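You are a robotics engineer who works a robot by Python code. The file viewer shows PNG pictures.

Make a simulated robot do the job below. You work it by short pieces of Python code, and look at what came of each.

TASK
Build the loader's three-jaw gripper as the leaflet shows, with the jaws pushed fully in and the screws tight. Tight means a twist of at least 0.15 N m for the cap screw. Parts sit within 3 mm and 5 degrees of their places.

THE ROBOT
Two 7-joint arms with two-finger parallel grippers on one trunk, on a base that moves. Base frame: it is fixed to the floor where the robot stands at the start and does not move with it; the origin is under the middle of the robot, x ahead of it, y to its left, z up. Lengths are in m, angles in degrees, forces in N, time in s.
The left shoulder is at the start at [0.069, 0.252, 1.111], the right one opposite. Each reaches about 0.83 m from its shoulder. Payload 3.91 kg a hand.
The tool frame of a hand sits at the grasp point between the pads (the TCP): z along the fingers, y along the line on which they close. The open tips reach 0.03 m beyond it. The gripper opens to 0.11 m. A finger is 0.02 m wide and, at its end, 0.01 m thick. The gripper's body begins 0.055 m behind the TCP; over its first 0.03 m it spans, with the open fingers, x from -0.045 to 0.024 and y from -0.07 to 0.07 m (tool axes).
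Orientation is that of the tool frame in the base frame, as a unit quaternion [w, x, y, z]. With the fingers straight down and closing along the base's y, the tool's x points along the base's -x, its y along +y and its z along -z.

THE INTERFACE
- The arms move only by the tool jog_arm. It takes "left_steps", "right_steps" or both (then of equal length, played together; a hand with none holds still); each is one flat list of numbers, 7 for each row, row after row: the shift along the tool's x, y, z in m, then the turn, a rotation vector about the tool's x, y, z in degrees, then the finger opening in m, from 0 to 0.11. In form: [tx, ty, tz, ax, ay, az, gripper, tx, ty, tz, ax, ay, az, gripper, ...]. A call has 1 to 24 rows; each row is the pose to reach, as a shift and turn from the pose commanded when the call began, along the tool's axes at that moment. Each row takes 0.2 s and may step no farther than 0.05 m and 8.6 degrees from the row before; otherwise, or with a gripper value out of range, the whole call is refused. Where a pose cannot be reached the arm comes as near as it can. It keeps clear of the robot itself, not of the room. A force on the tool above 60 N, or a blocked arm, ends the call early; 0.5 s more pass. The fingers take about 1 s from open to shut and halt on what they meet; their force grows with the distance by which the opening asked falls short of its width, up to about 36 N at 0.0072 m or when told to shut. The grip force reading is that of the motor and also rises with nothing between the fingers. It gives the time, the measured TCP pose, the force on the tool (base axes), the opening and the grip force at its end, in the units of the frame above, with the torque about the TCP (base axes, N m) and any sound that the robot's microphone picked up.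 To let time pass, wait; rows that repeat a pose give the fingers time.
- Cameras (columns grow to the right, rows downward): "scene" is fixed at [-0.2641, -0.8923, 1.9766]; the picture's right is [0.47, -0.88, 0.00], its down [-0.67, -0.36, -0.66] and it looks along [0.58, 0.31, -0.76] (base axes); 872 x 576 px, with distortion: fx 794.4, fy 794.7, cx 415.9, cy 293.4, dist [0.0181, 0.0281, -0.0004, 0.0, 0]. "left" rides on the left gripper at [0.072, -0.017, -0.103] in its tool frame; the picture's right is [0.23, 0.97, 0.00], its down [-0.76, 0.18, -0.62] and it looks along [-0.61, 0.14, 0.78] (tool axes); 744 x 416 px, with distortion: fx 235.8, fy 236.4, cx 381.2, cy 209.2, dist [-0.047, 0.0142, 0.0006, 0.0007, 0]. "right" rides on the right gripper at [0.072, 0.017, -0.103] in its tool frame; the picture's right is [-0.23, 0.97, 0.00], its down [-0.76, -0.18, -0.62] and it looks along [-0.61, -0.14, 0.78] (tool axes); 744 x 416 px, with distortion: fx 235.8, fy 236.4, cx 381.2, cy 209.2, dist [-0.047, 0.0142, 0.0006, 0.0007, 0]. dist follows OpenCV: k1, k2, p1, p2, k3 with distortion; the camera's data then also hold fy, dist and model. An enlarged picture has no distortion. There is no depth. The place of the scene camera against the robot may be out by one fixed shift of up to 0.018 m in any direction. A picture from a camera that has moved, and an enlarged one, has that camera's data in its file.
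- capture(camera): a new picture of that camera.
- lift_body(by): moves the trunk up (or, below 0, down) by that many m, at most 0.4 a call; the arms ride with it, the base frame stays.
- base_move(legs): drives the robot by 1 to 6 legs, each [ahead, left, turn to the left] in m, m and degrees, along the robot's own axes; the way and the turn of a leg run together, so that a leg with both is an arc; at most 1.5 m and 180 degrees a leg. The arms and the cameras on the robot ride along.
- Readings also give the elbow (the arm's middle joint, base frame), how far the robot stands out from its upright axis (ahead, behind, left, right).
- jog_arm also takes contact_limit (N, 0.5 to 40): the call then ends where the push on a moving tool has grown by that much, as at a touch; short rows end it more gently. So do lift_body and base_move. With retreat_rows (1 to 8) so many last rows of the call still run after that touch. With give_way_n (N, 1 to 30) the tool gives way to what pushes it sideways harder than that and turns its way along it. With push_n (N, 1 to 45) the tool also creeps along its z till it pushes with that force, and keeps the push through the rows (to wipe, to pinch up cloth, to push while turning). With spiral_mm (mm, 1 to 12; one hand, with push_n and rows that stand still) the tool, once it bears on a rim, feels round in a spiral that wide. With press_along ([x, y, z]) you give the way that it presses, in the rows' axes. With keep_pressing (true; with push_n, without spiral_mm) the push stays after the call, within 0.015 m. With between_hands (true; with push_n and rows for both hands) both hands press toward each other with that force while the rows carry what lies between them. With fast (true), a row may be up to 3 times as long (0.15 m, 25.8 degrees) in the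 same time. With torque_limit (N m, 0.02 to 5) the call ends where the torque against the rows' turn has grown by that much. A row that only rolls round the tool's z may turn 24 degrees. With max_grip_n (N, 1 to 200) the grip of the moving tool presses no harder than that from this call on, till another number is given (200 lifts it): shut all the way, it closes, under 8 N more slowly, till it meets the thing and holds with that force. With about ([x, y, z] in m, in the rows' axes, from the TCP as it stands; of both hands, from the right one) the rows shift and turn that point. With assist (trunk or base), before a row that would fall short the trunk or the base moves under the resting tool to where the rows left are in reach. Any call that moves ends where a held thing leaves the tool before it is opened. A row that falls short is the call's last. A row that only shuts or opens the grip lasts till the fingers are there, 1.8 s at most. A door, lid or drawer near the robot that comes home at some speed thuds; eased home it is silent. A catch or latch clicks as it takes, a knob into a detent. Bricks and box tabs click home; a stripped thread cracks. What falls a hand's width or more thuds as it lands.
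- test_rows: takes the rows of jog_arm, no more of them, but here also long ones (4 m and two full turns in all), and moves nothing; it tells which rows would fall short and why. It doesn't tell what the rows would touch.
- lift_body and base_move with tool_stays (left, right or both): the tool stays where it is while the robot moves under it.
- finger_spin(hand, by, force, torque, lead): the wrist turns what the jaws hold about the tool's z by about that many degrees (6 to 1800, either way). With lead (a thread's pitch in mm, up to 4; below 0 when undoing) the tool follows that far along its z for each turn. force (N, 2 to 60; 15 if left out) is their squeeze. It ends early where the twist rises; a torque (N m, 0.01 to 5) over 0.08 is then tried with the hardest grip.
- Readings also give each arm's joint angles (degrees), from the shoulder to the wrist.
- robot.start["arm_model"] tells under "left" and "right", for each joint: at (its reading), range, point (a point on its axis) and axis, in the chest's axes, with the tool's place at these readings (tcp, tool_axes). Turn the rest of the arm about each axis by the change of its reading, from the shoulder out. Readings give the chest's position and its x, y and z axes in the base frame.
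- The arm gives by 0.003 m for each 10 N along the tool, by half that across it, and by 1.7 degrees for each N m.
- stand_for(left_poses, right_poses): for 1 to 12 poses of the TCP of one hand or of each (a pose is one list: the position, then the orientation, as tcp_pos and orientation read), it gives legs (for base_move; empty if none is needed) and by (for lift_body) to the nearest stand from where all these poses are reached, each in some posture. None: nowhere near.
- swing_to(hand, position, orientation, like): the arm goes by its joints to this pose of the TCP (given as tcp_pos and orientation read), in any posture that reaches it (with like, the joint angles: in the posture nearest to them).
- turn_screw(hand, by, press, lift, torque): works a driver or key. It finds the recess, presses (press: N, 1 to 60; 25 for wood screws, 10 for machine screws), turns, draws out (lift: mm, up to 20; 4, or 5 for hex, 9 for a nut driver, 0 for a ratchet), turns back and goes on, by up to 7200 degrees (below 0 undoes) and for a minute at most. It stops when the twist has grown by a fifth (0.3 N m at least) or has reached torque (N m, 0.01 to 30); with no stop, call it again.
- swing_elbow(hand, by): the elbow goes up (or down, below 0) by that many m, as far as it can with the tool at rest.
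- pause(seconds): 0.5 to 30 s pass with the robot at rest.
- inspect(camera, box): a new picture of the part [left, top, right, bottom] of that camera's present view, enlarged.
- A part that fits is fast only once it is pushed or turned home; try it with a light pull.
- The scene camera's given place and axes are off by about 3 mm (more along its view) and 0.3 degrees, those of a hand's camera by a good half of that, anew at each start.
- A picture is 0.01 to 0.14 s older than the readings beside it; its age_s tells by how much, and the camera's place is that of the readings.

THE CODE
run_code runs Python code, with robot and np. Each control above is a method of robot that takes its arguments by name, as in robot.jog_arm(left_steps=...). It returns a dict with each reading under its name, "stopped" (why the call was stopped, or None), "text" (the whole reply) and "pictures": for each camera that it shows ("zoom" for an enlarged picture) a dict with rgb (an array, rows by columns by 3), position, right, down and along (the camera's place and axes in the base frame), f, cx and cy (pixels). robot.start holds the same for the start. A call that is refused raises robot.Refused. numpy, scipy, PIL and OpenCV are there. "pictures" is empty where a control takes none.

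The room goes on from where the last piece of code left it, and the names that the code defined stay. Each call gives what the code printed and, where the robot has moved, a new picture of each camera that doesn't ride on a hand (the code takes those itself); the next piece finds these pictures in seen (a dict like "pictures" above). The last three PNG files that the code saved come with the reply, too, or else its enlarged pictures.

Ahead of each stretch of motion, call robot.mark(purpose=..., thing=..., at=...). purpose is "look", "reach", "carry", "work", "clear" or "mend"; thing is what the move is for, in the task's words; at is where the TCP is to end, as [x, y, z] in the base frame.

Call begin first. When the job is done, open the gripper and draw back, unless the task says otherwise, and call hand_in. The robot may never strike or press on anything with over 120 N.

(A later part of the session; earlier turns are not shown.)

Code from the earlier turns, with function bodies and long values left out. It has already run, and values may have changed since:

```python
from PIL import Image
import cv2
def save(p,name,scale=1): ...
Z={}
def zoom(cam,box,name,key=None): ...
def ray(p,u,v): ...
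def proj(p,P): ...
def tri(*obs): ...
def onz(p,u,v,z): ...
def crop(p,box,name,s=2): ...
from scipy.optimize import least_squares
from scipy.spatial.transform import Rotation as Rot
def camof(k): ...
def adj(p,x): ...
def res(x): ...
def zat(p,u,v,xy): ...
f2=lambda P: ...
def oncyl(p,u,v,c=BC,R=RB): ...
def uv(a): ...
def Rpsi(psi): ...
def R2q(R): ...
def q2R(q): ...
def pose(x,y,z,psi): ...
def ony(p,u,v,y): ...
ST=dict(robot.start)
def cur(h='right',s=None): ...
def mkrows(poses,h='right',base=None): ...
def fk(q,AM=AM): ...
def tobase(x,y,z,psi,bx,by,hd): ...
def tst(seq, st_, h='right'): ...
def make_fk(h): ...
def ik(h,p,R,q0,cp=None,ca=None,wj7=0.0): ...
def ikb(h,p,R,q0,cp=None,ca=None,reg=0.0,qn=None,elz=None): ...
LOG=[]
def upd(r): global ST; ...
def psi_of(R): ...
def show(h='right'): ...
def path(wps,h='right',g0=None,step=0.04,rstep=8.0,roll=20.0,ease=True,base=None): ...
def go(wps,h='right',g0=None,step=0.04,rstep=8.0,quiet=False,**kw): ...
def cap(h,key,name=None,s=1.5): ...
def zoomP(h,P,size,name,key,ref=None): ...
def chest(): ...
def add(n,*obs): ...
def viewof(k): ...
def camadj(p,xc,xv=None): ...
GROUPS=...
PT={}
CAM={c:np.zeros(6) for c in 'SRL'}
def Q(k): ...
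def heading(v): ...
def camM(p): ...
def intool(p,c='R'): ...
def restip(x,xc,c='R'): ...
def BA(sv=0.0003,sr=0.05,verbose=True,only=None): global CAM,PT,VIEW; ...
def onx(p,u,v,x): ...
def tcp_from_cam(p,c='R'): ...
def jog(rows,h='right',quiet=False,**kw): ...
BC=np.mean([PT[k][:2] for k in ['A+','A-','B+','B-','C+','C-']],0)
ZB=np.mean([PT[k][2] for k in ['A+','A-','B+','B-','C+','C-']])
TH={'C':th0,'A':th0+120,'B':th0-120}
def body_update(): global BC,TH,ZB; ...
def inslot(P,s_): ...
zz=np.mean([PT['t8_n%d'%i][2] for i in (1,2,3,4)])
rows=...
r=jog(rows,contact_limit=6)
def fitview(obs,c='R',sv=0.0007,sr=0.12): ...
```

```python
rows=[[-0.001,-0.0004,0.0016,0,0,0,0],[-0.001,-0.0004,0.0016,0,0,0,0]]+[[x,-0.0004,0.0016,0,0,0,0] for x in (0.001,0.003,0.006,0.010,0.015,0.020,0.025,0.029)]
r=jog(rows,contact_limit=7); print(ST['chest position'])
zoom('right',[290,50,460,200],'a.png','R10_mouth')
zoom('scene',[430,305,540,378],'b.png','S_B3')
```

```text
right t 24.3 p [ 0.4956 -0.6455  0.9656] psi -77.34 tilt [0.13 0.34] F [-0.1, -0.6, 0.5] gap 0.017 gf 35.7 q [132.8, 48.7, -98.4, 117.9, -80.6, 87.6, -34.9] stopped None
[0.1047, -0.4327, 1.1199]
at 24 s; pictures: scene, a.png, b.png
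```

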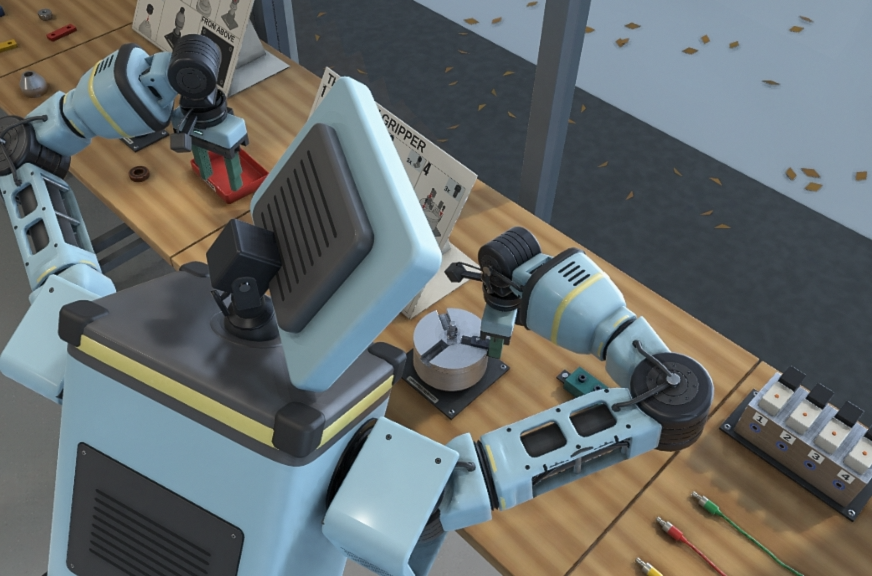

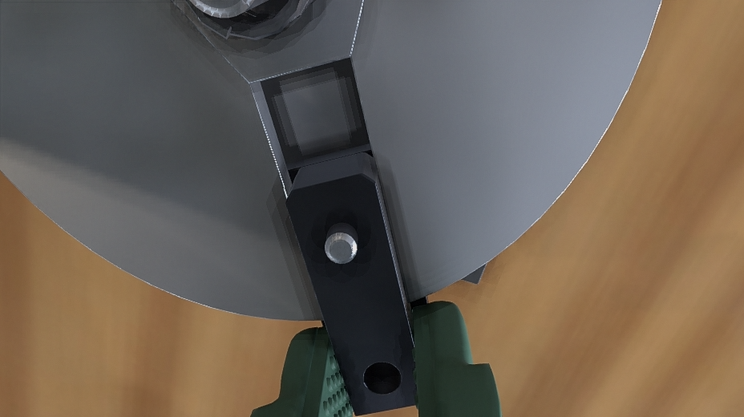

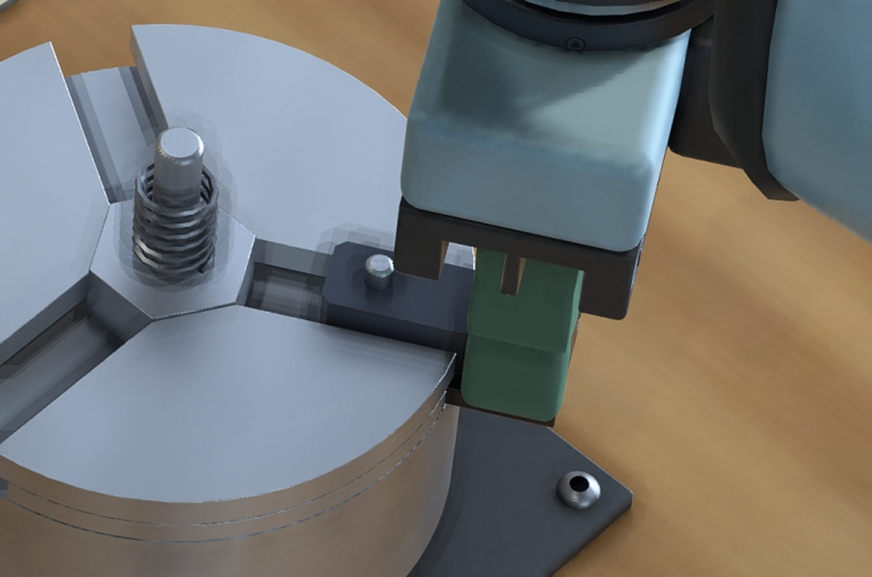

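```python
robot.mark(purpose='work',thing='push the first base jaw fully in',at=[*(BC+0.079*uv(TH['B'])),0.9655])
jog([[0,0,0,0,0,0,0.024],[-0.010,0,0,0,0,0,0.025],[-0.024,0,0,0,0,0,0.025],[-0.025,0,0,0,0,0,0.012],[-0.025,0,0,0,0,0,0.002]])
r=jog([[x,0,0,0,0,0,0.002] for x in (0.005,0.010,0.015,0.019,0.022,0.024,0.026,0.028)],contact_limit=9); print(r['text'][-200:])
zoom('right',[290,50,460,200],'a.png','R11_mouth')
zoom('scene',[430,305,540,378],'b.png','S_B4')
```

```text
right t 26.6 p [ 0.5009 -0.6706  0.9638] psi -77.34 tilt [0.29 0.36] F [-0.6, -0.5, 0.0] gap 0.0 gf 27.1 q [132.4, 52.3, -98.3, 117.2, -81.2, 88.3, -38.9] stopped None
right t 28.4 p [ 0.4973 -0.6476  0.9641] psi -77.50 tilt [-0.12  0.39] F [1.3, -8.9, 0.2] gap 0.0 gf 27.2 q [132.3, 48.6, -98.8, 117.7, -81.2, 87.4, -34.8] stopped None
ding: [0.0556, -0.4336, -0.6]
stands out: [0.507, 0.299, 0.591, 0.551]
chest position: [0.1057, -0.4347, 1.1235]
chest axes: [[0.8762, -0.0067, -0.482], [0.0082, 1.0, 0.001], [0.482, -0.0048, 0.8762]]
at 28 s; pictures: scene, a.png, b.png
```

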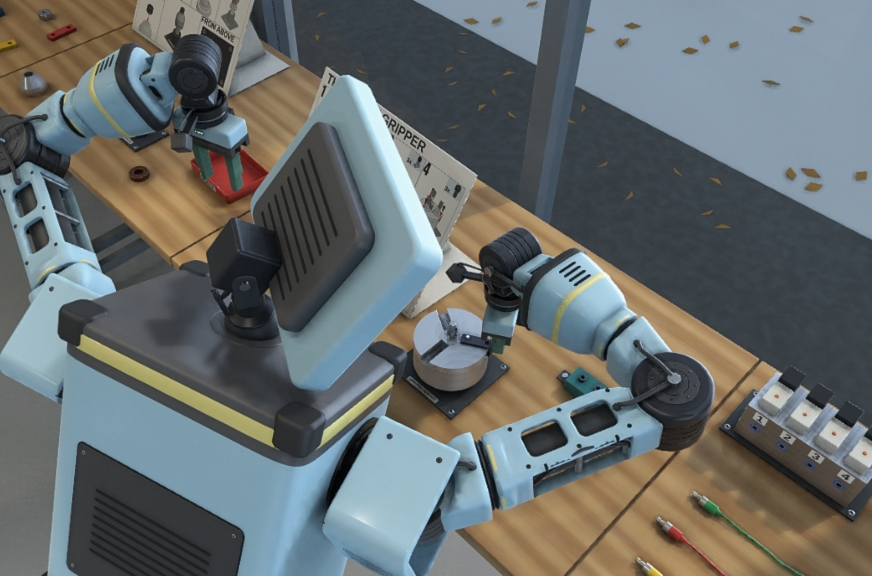

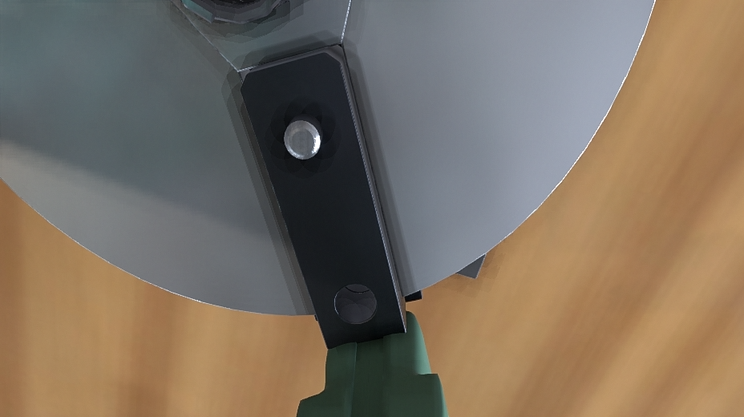

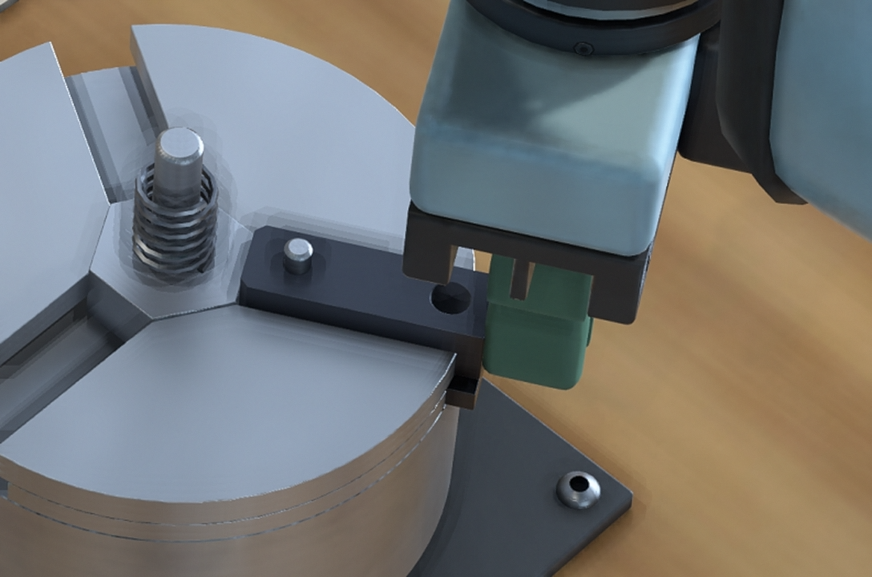

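```python
ZT=0.8502
def topsi(p0,p1,psi0,psi1,g,n):  # helper: straight line with yaw change split into n parts
    return [(np.array(p0)+(np.array(p1)-np.array(p0))*i/n,psi0+(psi1-psi0)*i/n,g) for i in range(1,n+1)]
nose2=heading(PT['j2_pin']-PT['j2_hole']); g2=PT['j2_hole'][:2]+0.001*uv(nose2); psi2=nose2-180; print(g2,nose2)
robot.mark(purpose='clear',thing='first base jaw',at=[*(BC+0.10*uv(TH['B'])),0.985])
W=[((*(BC+0.095*uv(TH['B'])),0.972),TH['B'],0.006),((0.52,-0.69,0.99),-92,0.015),((0.60,-0.76,0.99),-145,0.03),((g2[0]-0.005,g2[1]+0.01,0.955),-182,0.032),((*g2,ZT+0.066),psi2,0.032)]
print(robot.test_rows(right_steps=mkrows(W and [(np.array(a),Rpsi(b),c) for a,b,c in W]))['text'])
robot.mark(purpose='reach',thing='second base jaw',at=[*g2,ZT+0.040])
go(W,g0=0.002,step=0.03)
print(ST['right_elbow'],ST['chest position'])
p=cap('right','R12','c.png')
zoom('right',[310,30,480,200],'a.png','R12_j2')
```

```text
[ 0.653 -0.835] -7.497608238166449
every row is in reach
right t 32.1 p [ 0.6531 -0.8316  0.9152] psi 172.55 tilt [0.24 0.1 ] F [-0.4, 0.7, -0.9] gap 0.0311 gf 0.0 q [128.5, 48.6, -106.6, 72.5, -81.0, 82.8, 29.5] stopped None
[0.3595, -0.9202, 1.1375] [0.1046, -0.4353, 1.119]
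at 32 s; pictures: scene, c.png, a.png
```

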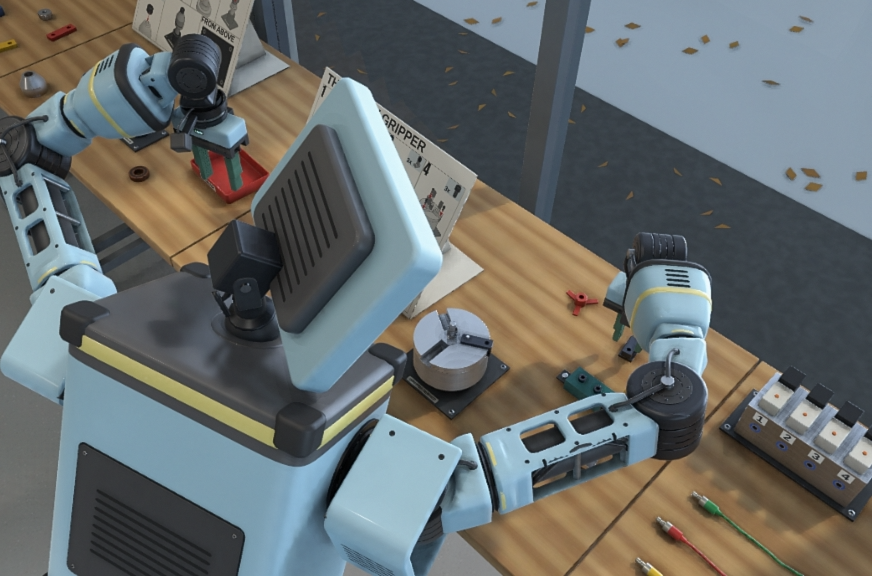

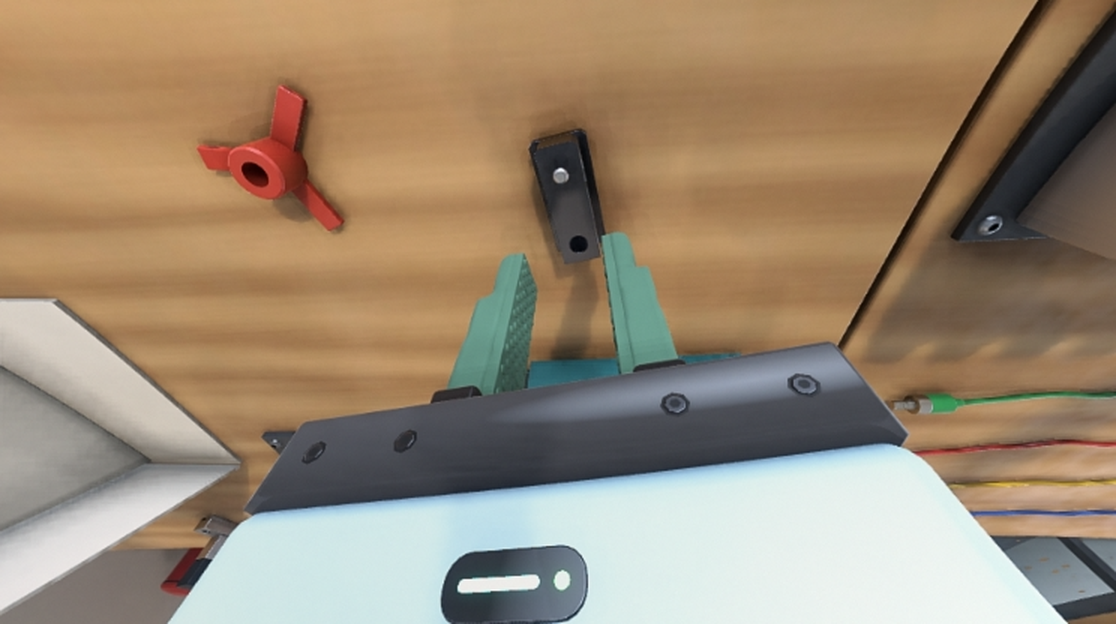

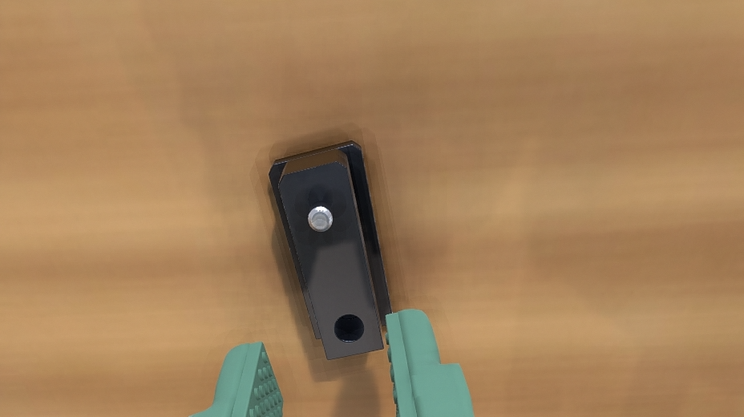

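```python
JM={'hole':(0,0,0),'pin':(32.85,0,5.17),'rl':(-9.0,-8.6,0),'rr':(-9.0,8.6,0),'n1':(41.4,-8.6,0),'n2':(43.5,-6.5,0),'n3':(43.5,6.5,0),'n4':(41.4,8.6,0)}
def pnp_tool(obs,M,c='R',x0=(0,0,30,0),tilt=False,quiet=False):
    """obs (key,name,u,v); model in mm: x along tool x, y along tool y, z up. Returns x,y,z (mm, tool), yaw about tool z (deg)"""
    def place(x,P):
        P=np.array(P,float)*[1,1,-1]
        R=Rot.from_rotvec(np.radians([x[4],x[5],x[3]] if tilt else [0,0,x[3]])).as_matrix()
        return (R@P+x[:3])/1000
    def r(x): return np.ravel([proj(camadj(intool(Z[k],c),CAM[c]),place(x,M[n]))[0]-[u,v] for k,n,u,v in obs])
    s=least_squares(r,list(x0)+([0,0] if tilt else []))
    if not quiet: print('pose',np.round(s.x,2),'res',np.round(s.fun,1))
    return s.x
x1=pnp_tool([('R9_mouth','hole',382,378),('R9_mouth','pin',341,248),('R9_mouth','n1',285.5,204),('R9_mouth','n4',375,181),('R9_nose','n1',209,358),('R9_nose','n2',226,326),('R9_nose','n3',398,285),('R9_nose','n4',432,308)],JM)
x2=pnp_tool([('R12_j2','hole',349,328),('R12_j2','pin',320.5,218.5),('R12_j2','rl',327.5,359),('R12_j2','rr',383.5,349),('R12_j2','n1',278.5,183),('R12_j2','n4',349,166)],JM)
zoom('right',[125,50,245,165],'a.png','R12_star')
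```

```text
pose [ 0.65  0.04 18.46  0.36] res [-0.6  0.5 -0.1 -0.3  0.1 -0.8  0.7  1.1 -0.2  1.6  0.8 -0.9 -0.7 -0.2  0.  -0.6]
pose [ 2.36  5.43 43.14  0.44] res [-0.1 -0.6  0.7 -1.1 -0.7  1.   0.5 -0.2  0.3  0.3 -0.7  0.5]
at 32 s; pictures: a.png
```

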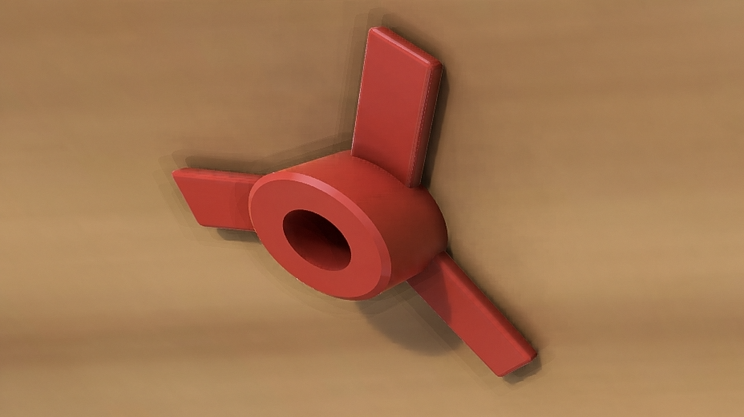

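```python
d=(x2[:3]-x1[:3])/1000
r=jog([[d[0],d[1],d[2]*0.4,0,0,0,0.031],[d[0],d[1],d[2]*0.8,0,0,0,0.029],[d[0],d[1],d[2],0,0,0,0.027],[d[0],d[1],d[2],0,0,0,0.0]])
zoom('right',[290,50,460,200],'a.png','R13_j2'); zg2=cur()[0][2]; print(tcp_from_cam(Z['R13_j2'])[0],ST['chest position'])
```

```text
right t 33.5 p [ 0.6532 -0.8362  0.8908] psi 172.78 tilt [ 0.34 -0.14] F [-0.6, -0.7, 0.9] gap 0.0173 gf 36.1 q [125.9, 48.8, -106.7, 71.8, -81.8, 80.1, 28.6] stopped None
[ 0.6528 -0.8356  0.8907] [0.1044, -0.4352, 1.119]
at 34 s; pictures: scene, a.png
```

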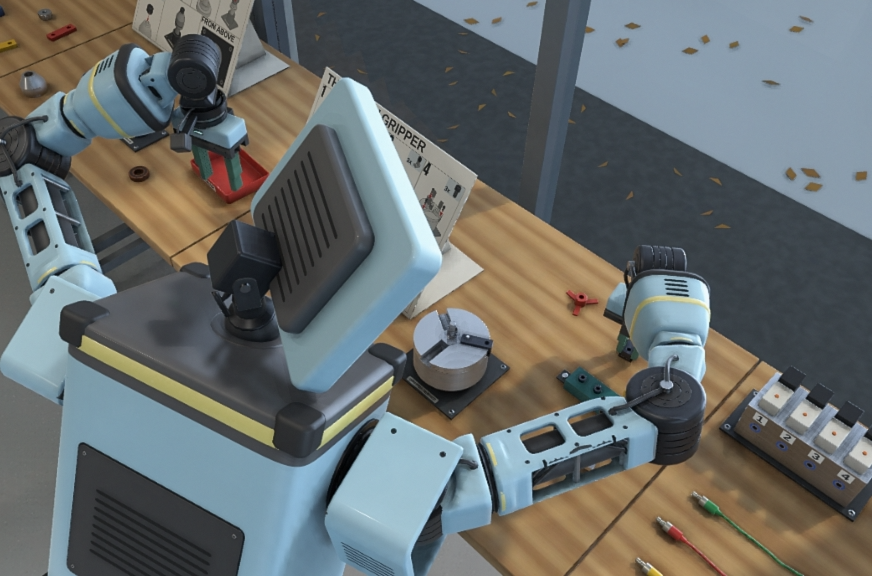

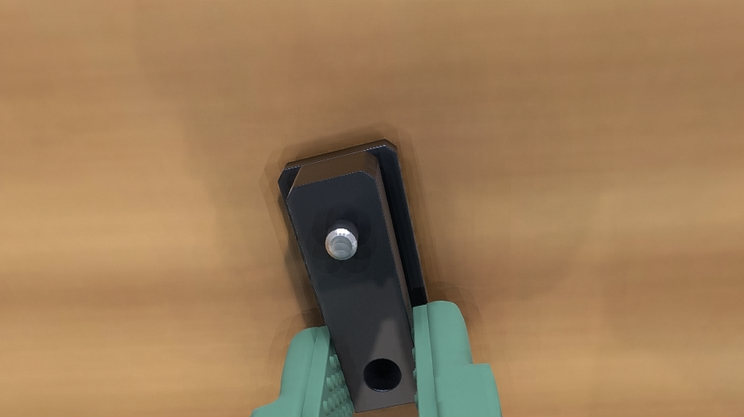

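```python
xh=pnp_tool([('R13_j2','hole',382.5,374.5),('R13_j2','pin',341.5,244),('R13_j2','n1',285.5,200),('R13_j2','n4',375.5,178),('R13_j2','n2',293,186),('R13_j2','n3',362,169)],JM)
zi=ZB+0.00615+xh[2]/1000; pre=BC+0.114*uv(TH['A']); print(zi,pre)
p0,_=cur()
W=[((p0[0]-0.002,p0[1]+0.002,0.925),-187.3,0),((0.60,-0.79,0.975),-189,0),((0.52,-0.72,0.998),-191,0),((0.425,-0.645,1.0),-194,0),((0.378,-0.575,0.995),-196,0),((*(BC+0.119*uv(TH['A'])),0.978),TH['A'],0),((*pre,zi),TH['A'],0)]
print(robot.test_rows(right_steps=mkrows([(np.array(a),Rpsi(b),c) for a,b,c in W]))['text'])
robot.mark(purpose='carry',thing='second base jaw',at=[*pre,zi])
go(W,g0=0,step=0.03); print(ST['chest position'])
zoom('right',[290,50,460,200],'a.png','R14_mouth')
zoom('right',[170,0,470,210],'b.png','R14_wide')
zoom('scene',[385,315,495,388],'c.png','S_A')
```

```text
pose [ 1.07  0.41 19.21 -0.03] res [ 0.1  0.3 -0.2 -0.2  0.4 -0.1  0.1  0.1  0.1 -0.1 -0.4  0.1]
0.9656864575554097 [ 0.3698 -0.5354]
every row is in reach
right t 38.0 p [ 0.3699 -0.5322  0.9656] psi 162.28 tilt [0.13 0.1 ] F [0.0, -0.8, -1.4] gap 0.0173 gf 35.6 q [141.0, 31.0, -101.2, 136.1, -76.2, 76.9, 118.9] stopped None
[0.1045, -0.4337, 1.1206]
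at 38 s; pictures: scene, a.png, b.png, c.png
```

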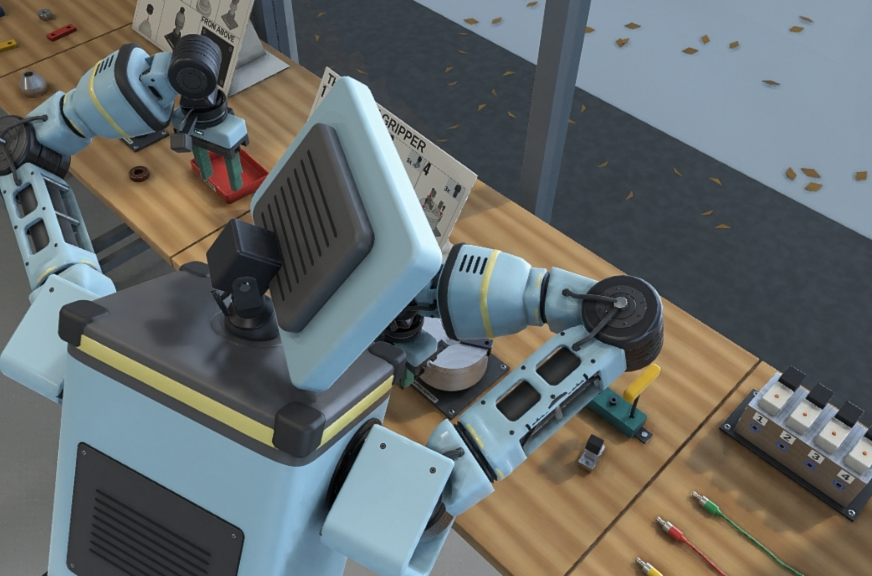

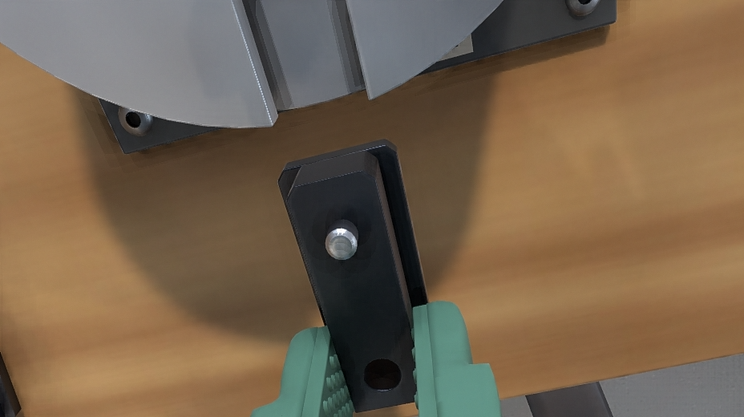

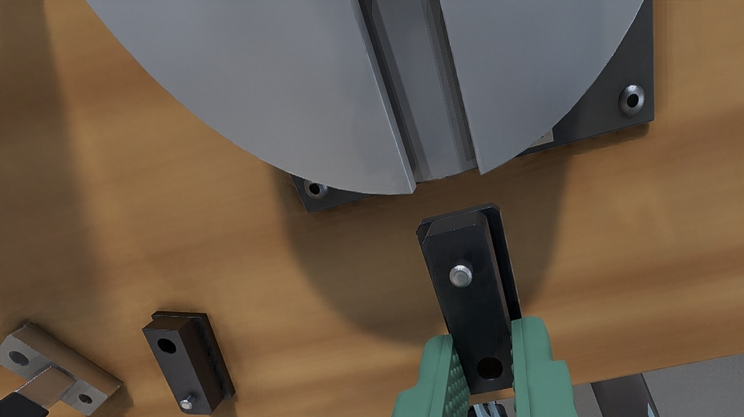

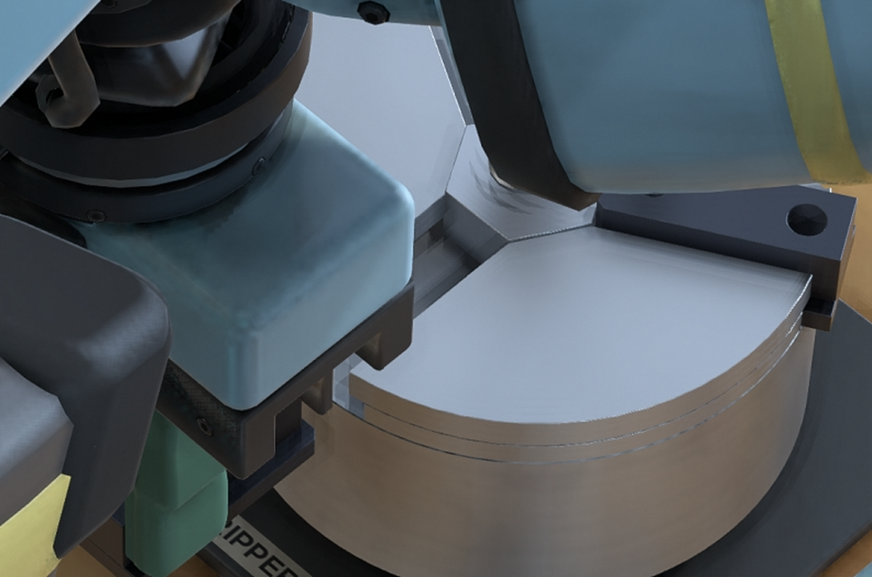

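```python
from scipy.ndimage import map_coordinates, gaussian_filter
def seg(a,b,n=12,m=0.08):
    a=np.array(a,float);b=np.array(b,float); t=np.linspace(m,1-m,n)[:,None]; d=(b-a)/np.linalg.norm(b-a)
    return np.c_[a+(b-a)*t,np.tile(d,(n,1))]
def arc(c,R,a0,a1,n=24):
    a=np.radians(np.linspace(a0,a1,n)); return np.c_[c[0]+R*np.cos(a),c[1]+R*np.sin(a),np.full(n,float(c[2])),-np.sin(a),np.cos(a),np.zeros(n)]
def grad_imgs(k):
    if 'sm' not in Z[k]: Z[k]['sm']=gaussian_filter(np.asarray(Z[k]['rgb'],float)**0.6,(0.7,0.7,0))
    return Z[k]['sm']
def find_edges(k,q,E,w):
    im=grad_imgs(k); H,W=im.shape[:2]
    a=proj(q,E[:,:3]); b_=proj(q,E[:,:3]+E[:,3:]*1e-4); t=b_-a; t/=np.linalg.norm(t,axis=1)[:,None]; n=np.c_[-t[:,1],t[:,0]]
    s=np.arange(-w-1,w+1.01,0.25); ok=(a[:,0]>w+4)&(a[:,0]<W-w-4)&(a[:,1]>w+4)&(a[:,1]<H-w-4)
    prof=0
    for o in (-2,-1,0,1,2):
        P=a[:,None]+n[:,None]*s[None,:,None]+t[:,None]*o
        prof=prof+np.stack([map_coordinates(im[...,c],[P[...,1],P[...,0]],order=1,mode='nearest') for c in range(3)],-1)/5
    g=np.linalg.norm(prof[:,8:]-prof[:,:-8],axis=2); sg=s[4:-4]; i=g.argmax(1); gm=g.max(1)
    # centroid of the response near the peak (copes with thin bright bevels)
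    wgt=np.where((np.abs(sg[None]-sg[i][:,None])<=2.5),np.maximum(g-0.3*gm[:,None],0),0); off=(wgt*sg).sum(1)/np.maximum(wgt.sum(1),1e-9)
    ok&=(gm>0.35)&(i>0)&(i<len(sg)-1)
    return a+n*off[:,None],n,ok
def edgefit(views,model,x0,prior=None,ws=(8,5,3,2.5),name=None):
    """views: [(key,cam)], model(x)-> Nx6 edge samples (m); or a dict key->samples"""
    x=np.array(x0,float)
    gm=lambda x,k:(lambda m:m[k] if isinstance(m,dict) else m)(model(x))
    for w in ws:
        F=[find_edges(k,q,gm(x,k),w) for k,q in views]
        def r(x):
            o=[((proj(q,gm(x,k)[:,:3])-f[0])*f[1]).sum(1)[f[2]] for (k,q),f in zip(views,F)]
            return np.concatenate(o+([prior(x)] if prior else []))
        s=least_squares(r,x,loss='cauchy',f_scale=max(0.5,w/6),diff_step=None,x_scale=1.0); x=s.x
    print('fit',np.round(x,2),'n',len(s.fun),'med|r| %.2f'%np.median(np.abs(s.fun)))
    if name:
        k,q=views[0]; im=cv2.resize(np.ascontiguousarray(Z[k]['rgb']).astype(np.uint8),None,fx=1.5,fy=1.5,interpolation=cv2.INTER_CUBIC)
        for P,o in zip(proj(q,gm(x,k)[:,:3]),F[0][2]):
            if abs(P).max()<3000: cv2.circle(im,(int(round((P[0]+.5)*1.5-.5)),int(round((P[1]+.5)*1.5-.5))),1,(0,255,0) if o else (255,0,0),-1)
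        Image.fromarray(im).save(name)
    return x
def place(E,x,flipx=False):
    """model mm (x,y,z up) -> tool frame m; x=(tx,ty,tz,yaw[,rx,ry])"""
    R=Rot.from_rotvec(np.radians([x[4],x[5],x[3]] if len(x)>=6 else [0,0,x[3]])).as_matrix()
    S=np.array([1,1,-1.]); return np.c_[((E[:,:3]*S)@R.T+x[:3])/1000,(E[:,3:]*S)@R.T]
RBm=63.85; HW=9.22
def body_edges(R=RBm):
    # origin at the top centre; the slot in question runs along -x
    return np.vstack([arc((0,0,0),R,180+10,180+110,70),arc((0,0,0),R,180-110,180-10,70),seg((-63,-HW,0),(-17,-HW,0),30,0.04),seg((-63,HW,0),(-17,HW,0),30,0.04)])
JE=np.vstack([seg((15,-8.6,0),(41.4,-8.6,0),20),seg((15,8.6,0),(41.4,8.6,0),20),seg((43.5,-6.5,0),(43.5,6.5,0),12),seg((-9,-7,0),(-9,7,0),12),arc((0,0,0),4.3,0,345,24)])
TC=lambda k,c='R':(k,camadj(intool(Z[k],c),CAM[c]))
def body_guess(k,s_,c='R'):
    t,R=tcp_from_cam(Z[k],c); return np.r_[R.T@(np.r_[BC,ZB]-t)*1000,-((TH[s_]-psi_of(R)+180)%360-180)]
def fit_mouth(kw,kj,s_,xj0,name=None):
    pr=lambda x:x[4:6]/0.25*3
    xb=edgefit([TC(kw)],lambda x:place(body_edges(),x),np.r_[body_guess(kw,s_),0,0],pr,name=name)
    xj=edgefit([TC(k) for k in kj],lambda x:place(JE,x),xj0,ws=(4,3,2))
    Rb=Rot.from_rotvec(np.radians([xb[4],xb[5],xb[3]])).as_matrix(); nosep=place(np.array([[43.5,0,0,1,0,0]]),xj)[0,:3]*1000
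    d=Rb.T@(nosep-xb[:3]); print('nose r %.2f  lateral(tool y) %.2f  top above body %.2f  yaw jaw-slot %.2f'%(-d[0],d[1],-d[2],xj[3]-xb[3])); return xb,xj,d
o=fit_mouth('R8_wide',['R8_wide','R8_mouth'],'B',x1,'a.png')
o=fit_mouth('R14_wide',['R14_mouth','R14_wide'],'A',xh,'b.png')
```

```text
fit [115.24   0.7   24.91   0.48  -0.03   0.  ] n 130 med|r| 0.23
fit [ 0.44 -0.3  19.33  0.5 ] n 110 med|r| 0.30
nose r 71.30  lateral(tool y) -0.03  top above body 5.59  yaw jaw-slot 0.01
fit [117.32   1.13  24.85  -0.55   0.01   0.01] n 121 med|r| 0.17
fit [ 0.64  0.06 20.12 -0.69] n 167 med|r| 0.54
nose r 73.17  lateral(tool y) -2.29  top above body 4.74  yaw jaw-slot -0.14
at 38 s; pictures: a.png, b.png
```

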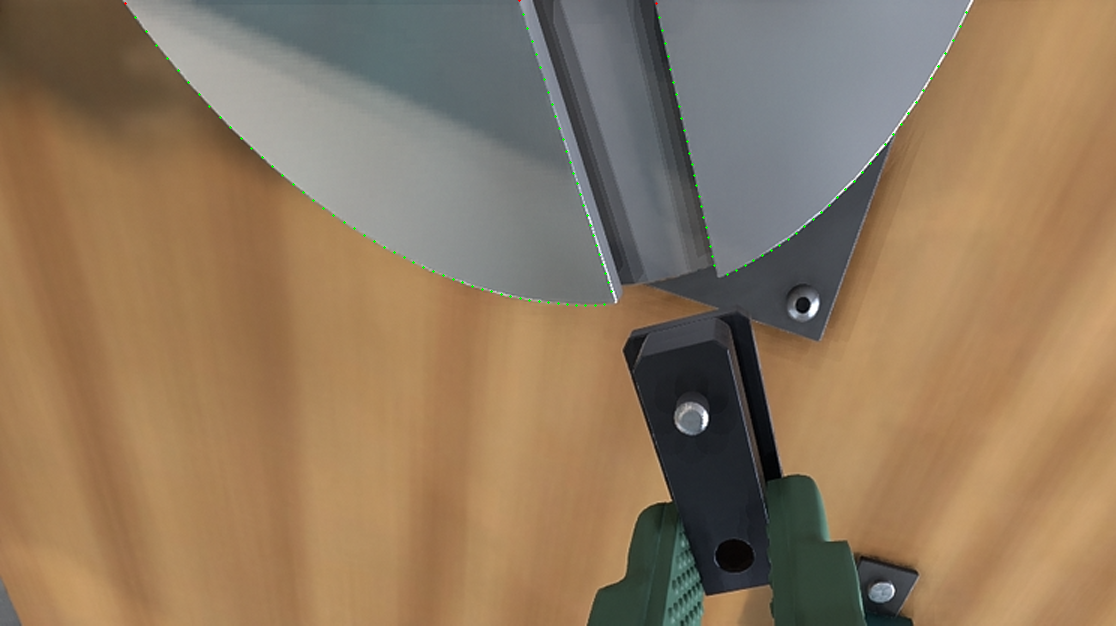

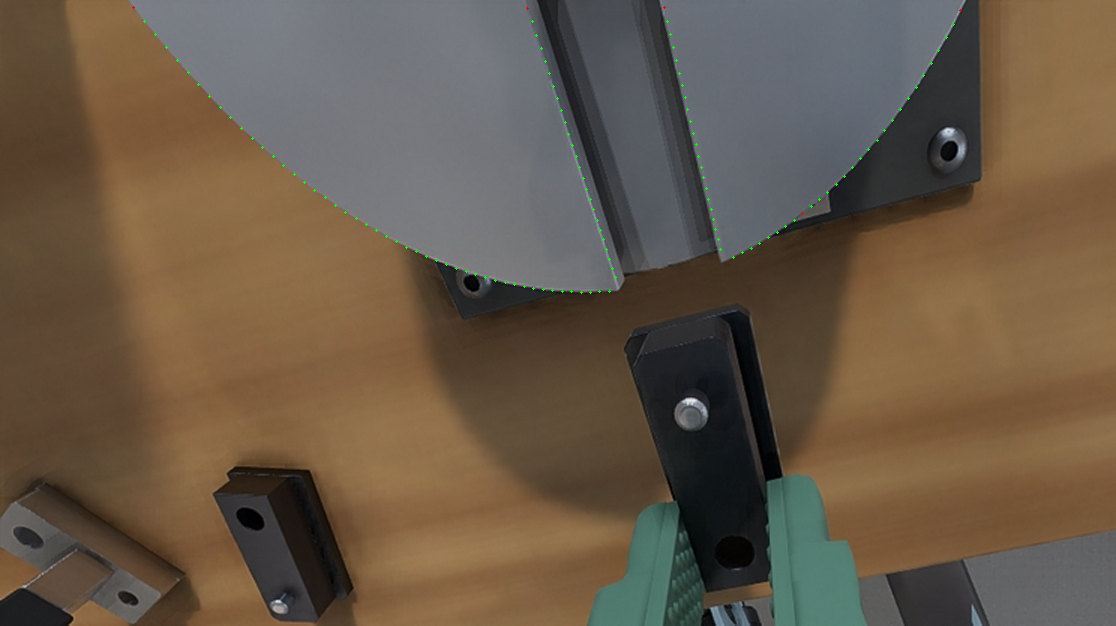

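```python
robot.mark(purpose='carry',thing='second base jaw into its slot',at=[*(BC+0.077*uv(TH['A'])),0.9665])
dy,dz=0.0024,-0.0013
rows=[[x,dy,dz,0,0,0,0] for x in (0.003,0.006,0.008,0.010,0.012,0.015,0.019,0.024,0.029,0.034,0.039)]
r=jog(rows,contact_limit=7); print(ST['chest position'])
zoom('right',[290,50,460,200],'a.png','R15_mouth')
zoom('right',[170,0,470,210],'b.png','R15_wide')
```

```text
right t 40.7 p [ 0.4075 -0.5474  0.9671] psi 162.28 tilt [0. 0.] F [0.2, 0.0, -0.4] gap 0.0173 gf 36.1 q [139.8, 34.3, -101.9, 130.5, -76.7, 79.1, 110.4] stopped None
[0.1044, -0.4335, 1.1206]
at 41 s; pictures: scene, a.png, b.png
```

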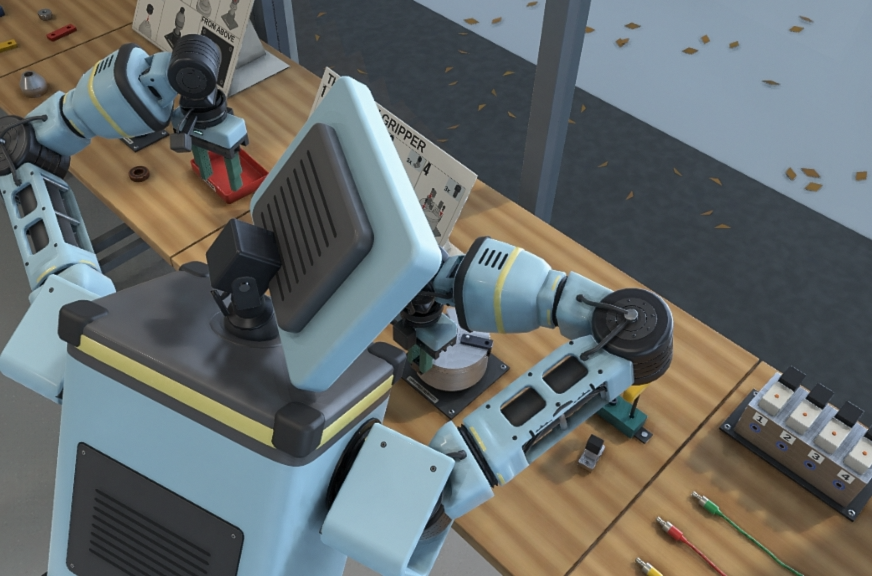

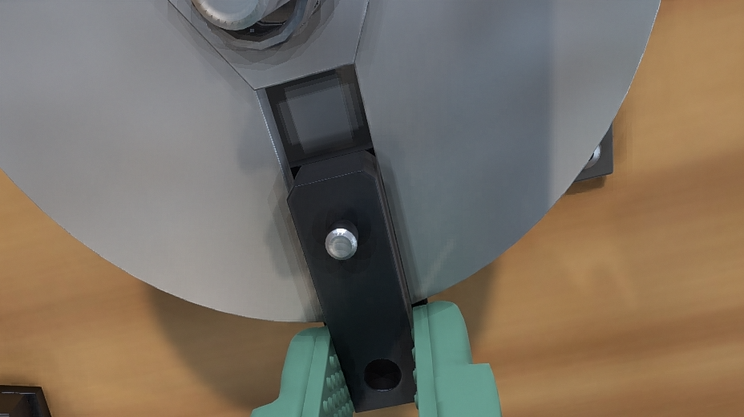

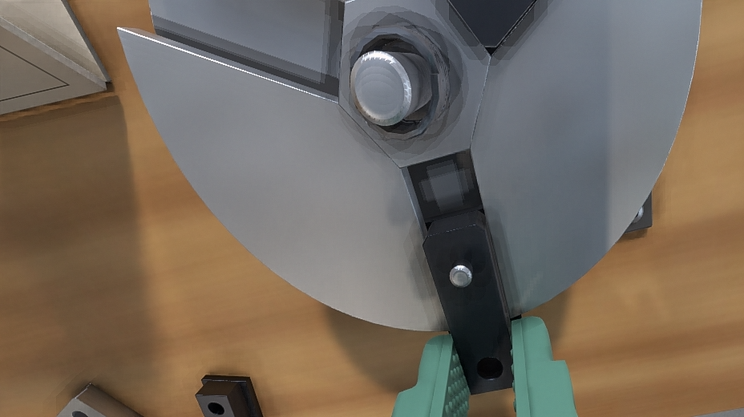

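```python
def push_home(s_):
    robot.mark(purpose='work',thing='push the base jaw fully in',at=[*(BC+0.079*uv(TH[s_])),0.966])
    jog([[0,0,0,0,0,0,0.024],[-0.010,0,0,0,0,0,0.025],[-0.023,0,0,0,0,0,0.025],[-0.024,0,0,0,0,0,0.012],[-0.024,0,0,0,0,0,0.004]])
    return jog([[x,0,0,0,0,0,0.004] for x in (0.005,0.010,0.015,0.019,0.022,0.024,0.026,0.028)],contact_limit=8)
push_home('A')
zoom('right',[290,50,460,200],'a.png','R16_mouth')
zoom('right',[170,0,470,210],'b.png','R16_wide')
```

```text
right t 42.2 p [ 0.3843 -0.5396  0.9666] psi 162.28 tilt [0. 0.] F [-0.3, -0.2, -0.3] gap 0.0045 gf 0.1 q [140.2, 32.6, -100.9, 134.1, -76.6, 78.4, 115.7] stopped None
right t 44.3 p [ 0.4037 -0.5462  0.9676] psi 162.51 tilt [0.05 0.34] F [-3.8, 0.2, 0.9] gap 0.0045 gf 0.1 q [140.3, 34.1, -102.0, 131.0, -76.2, 78.8, 110.7] stopped stopped in row 8 (right hand): the force on the tool changed by as much as was asked; the commanded pose now lies on the row's line, as far along as the tool got
at 44 s; pictures: scene, a.png, b.png
```

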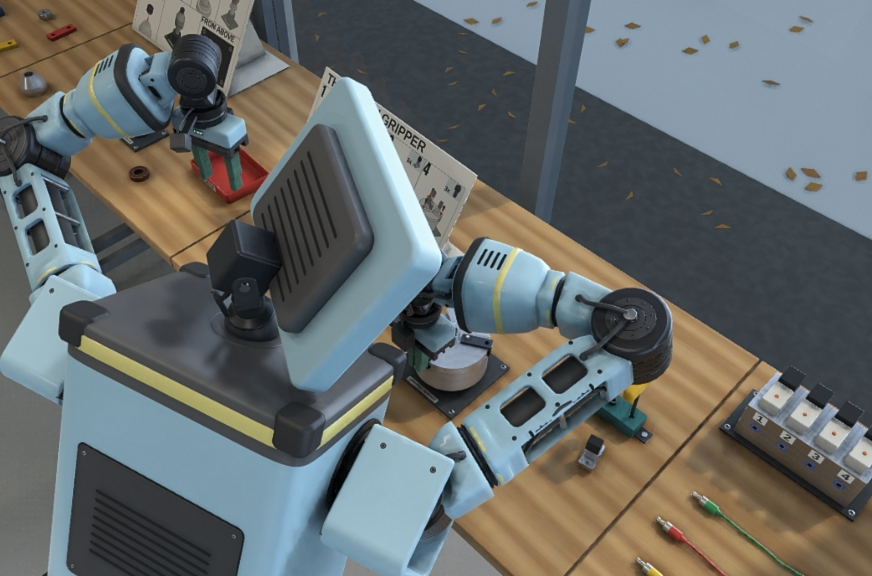

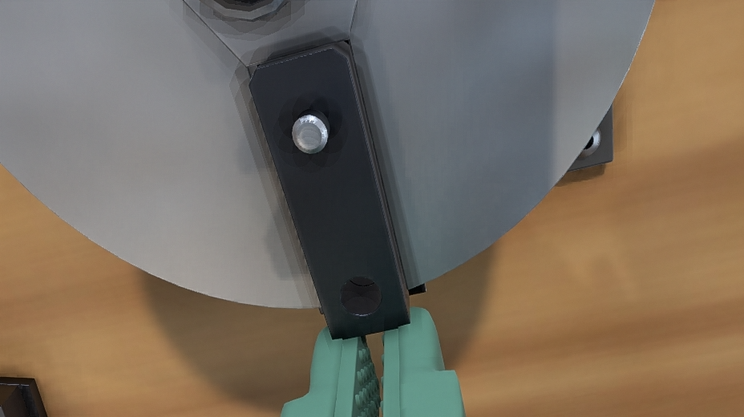

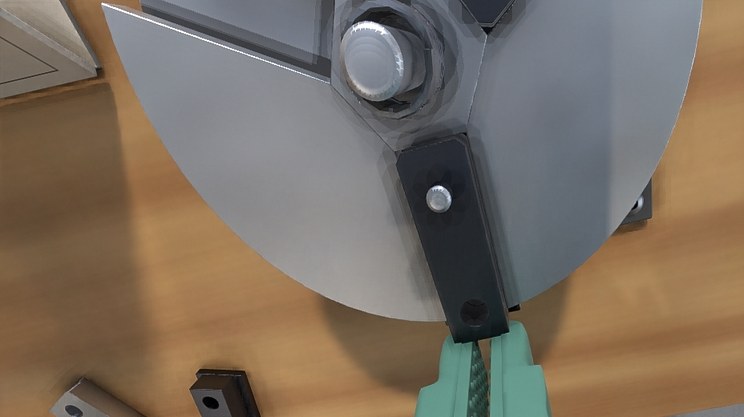

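```python
noseL=146.06; gL=PT['jL_hole'][:2]+0.001*uv(noseL); psiL=noseL-180; print(gL)
W=[((*(BC+0.095*uv(TH['A'])),0.974),163,0.008),((0.388,-0.505,0.985),195,0.02),((0.40,-0.44,0.985),260,0.032),((gL[0]-0.003,gL[1]-0.008,0.955),315,0.034),((*gL,ZT+0.066),psiL,0.034)]
print(robot.test_rows(right_steps=mkrows([(np.array(a),Rpsi(b),c) for a,b,c in W]))['text'])
robot.mark(purpose='reach',thing='third base jaw',at=[*gL,ZT+0.040])
go(W,g0=0.004,step=0.03,rstep=8.4)
print(ST['right_elbow'],ST['chest position'])
p=cap('right','R17','c.png')
zoom('right',[310,30,480,200],'a.png','R17_j')
```

```text
[ 0.4196 -0.3761]
every row is in reach
right t 49.2 p [ 0.4213 -0.3761  0.917 ] psi -34.30 tilt [-0.03 -0.11] F [-0.4, 0.5, -0.6] gap 0.0335 gf 0.1 q [123.5, 3.9, -94.8, 106.3, -87.0, 84.6, -44.1] stopped None
[0.4514, -0.6786, 1.1295] [0.1044, -0.4335, 1.1216]
at 49 s; pictures: scene, c.png, a.png
```

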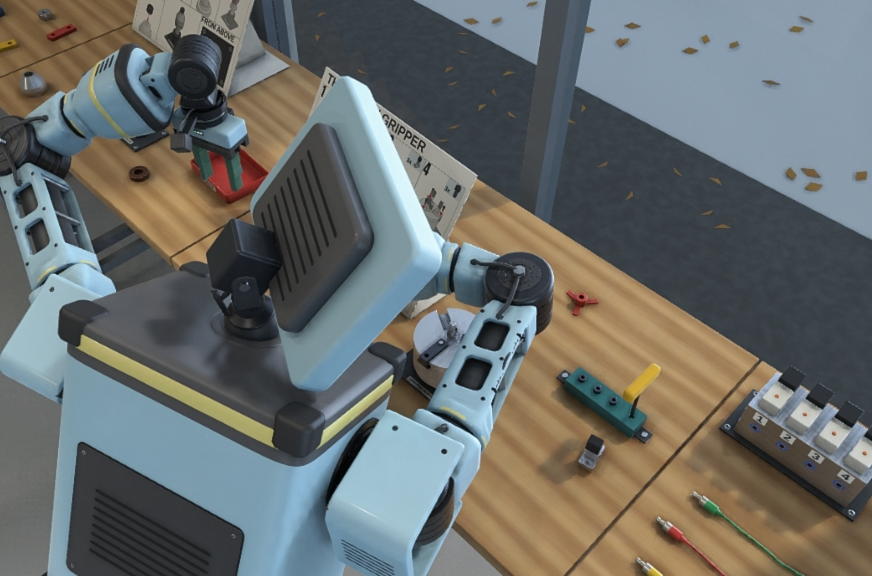

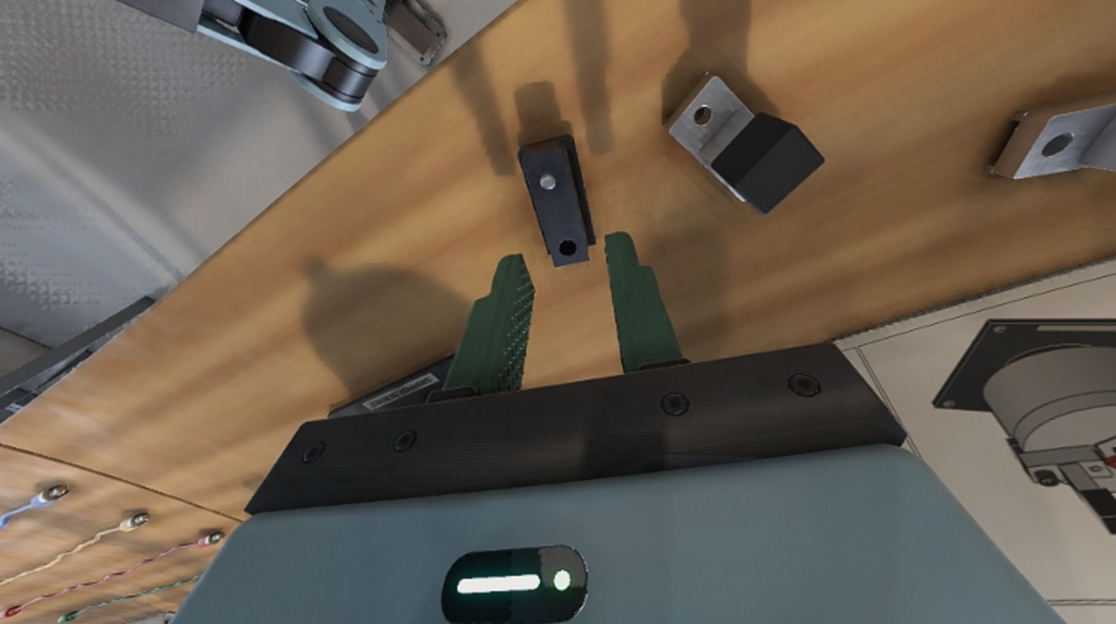

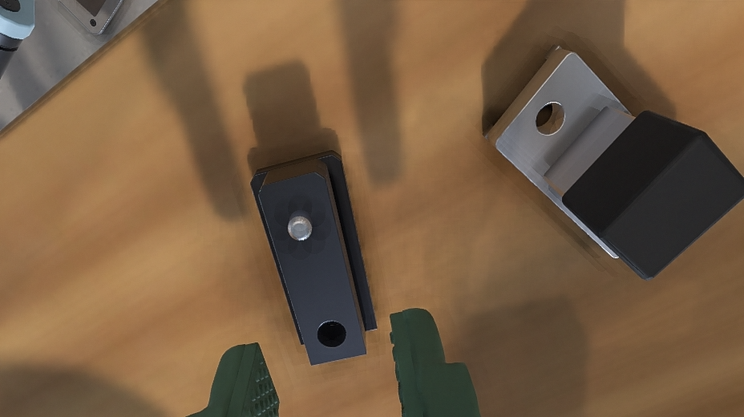

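```python
zoom('right',[435,40,560,150],'b.png','R17_fA')
zoom('right',[640,50,744,140],'c.png','R17_fB')
x3=pnp_tool([('R17_j','hole',331.5,333.5),('R17_j','pin',299.5,228),('R17_j','rl',311,365),('R17_j','rr',366.5,354),('R17_j','n1',257.5,194),('R17_j','n4',326,178)],JM)
d=(x3[:3]-np.array([0.6,0,18.8]))/1000; dyaw=x3[3]
r=jog([[d[0],d[1],d[2]*0.4,0,0,dyaw,0.031],[d[0],d[1],d[2]*0.8,0,0,dyaw,0.029],[d[0],d[1],d[2],0,0,dyaw,0.027],[d[0],d[1],d[2],0,0,dyaw,0.0]])
zoom('right',[290,50,460,200],'a.png','R18_j')
xh=edgefit([TC('R18_j')],lambda x:place(JE,x),[0.6,0,19.5,0],ws=(6,4,3,2),name='a.png')
```

```text
pose [ 0.68 -0.14 44.97 -0.21] res [-0.2  0.   0.3 -0.6 -0.2  0.4  0.  -0.   0.7  0.6 -0.6 -0.4]
right t 50.7 p [ 0.4225 -0.3758  0.8888] psi -34.08 tilt [ 0.12 -0.4 ] F [0.1, -0.9, -0.6] gap 0.017 gf 36.2 q [121.1, 3.7, -97.3, 106.3, -90.4, 82.6, -43.9] stopped None
fit [ 1.23 -0.01 19.06 -0.69] n 72 med|r| 0.28
at 51 s; pictures: scene, b.png, c.png, a.png
```

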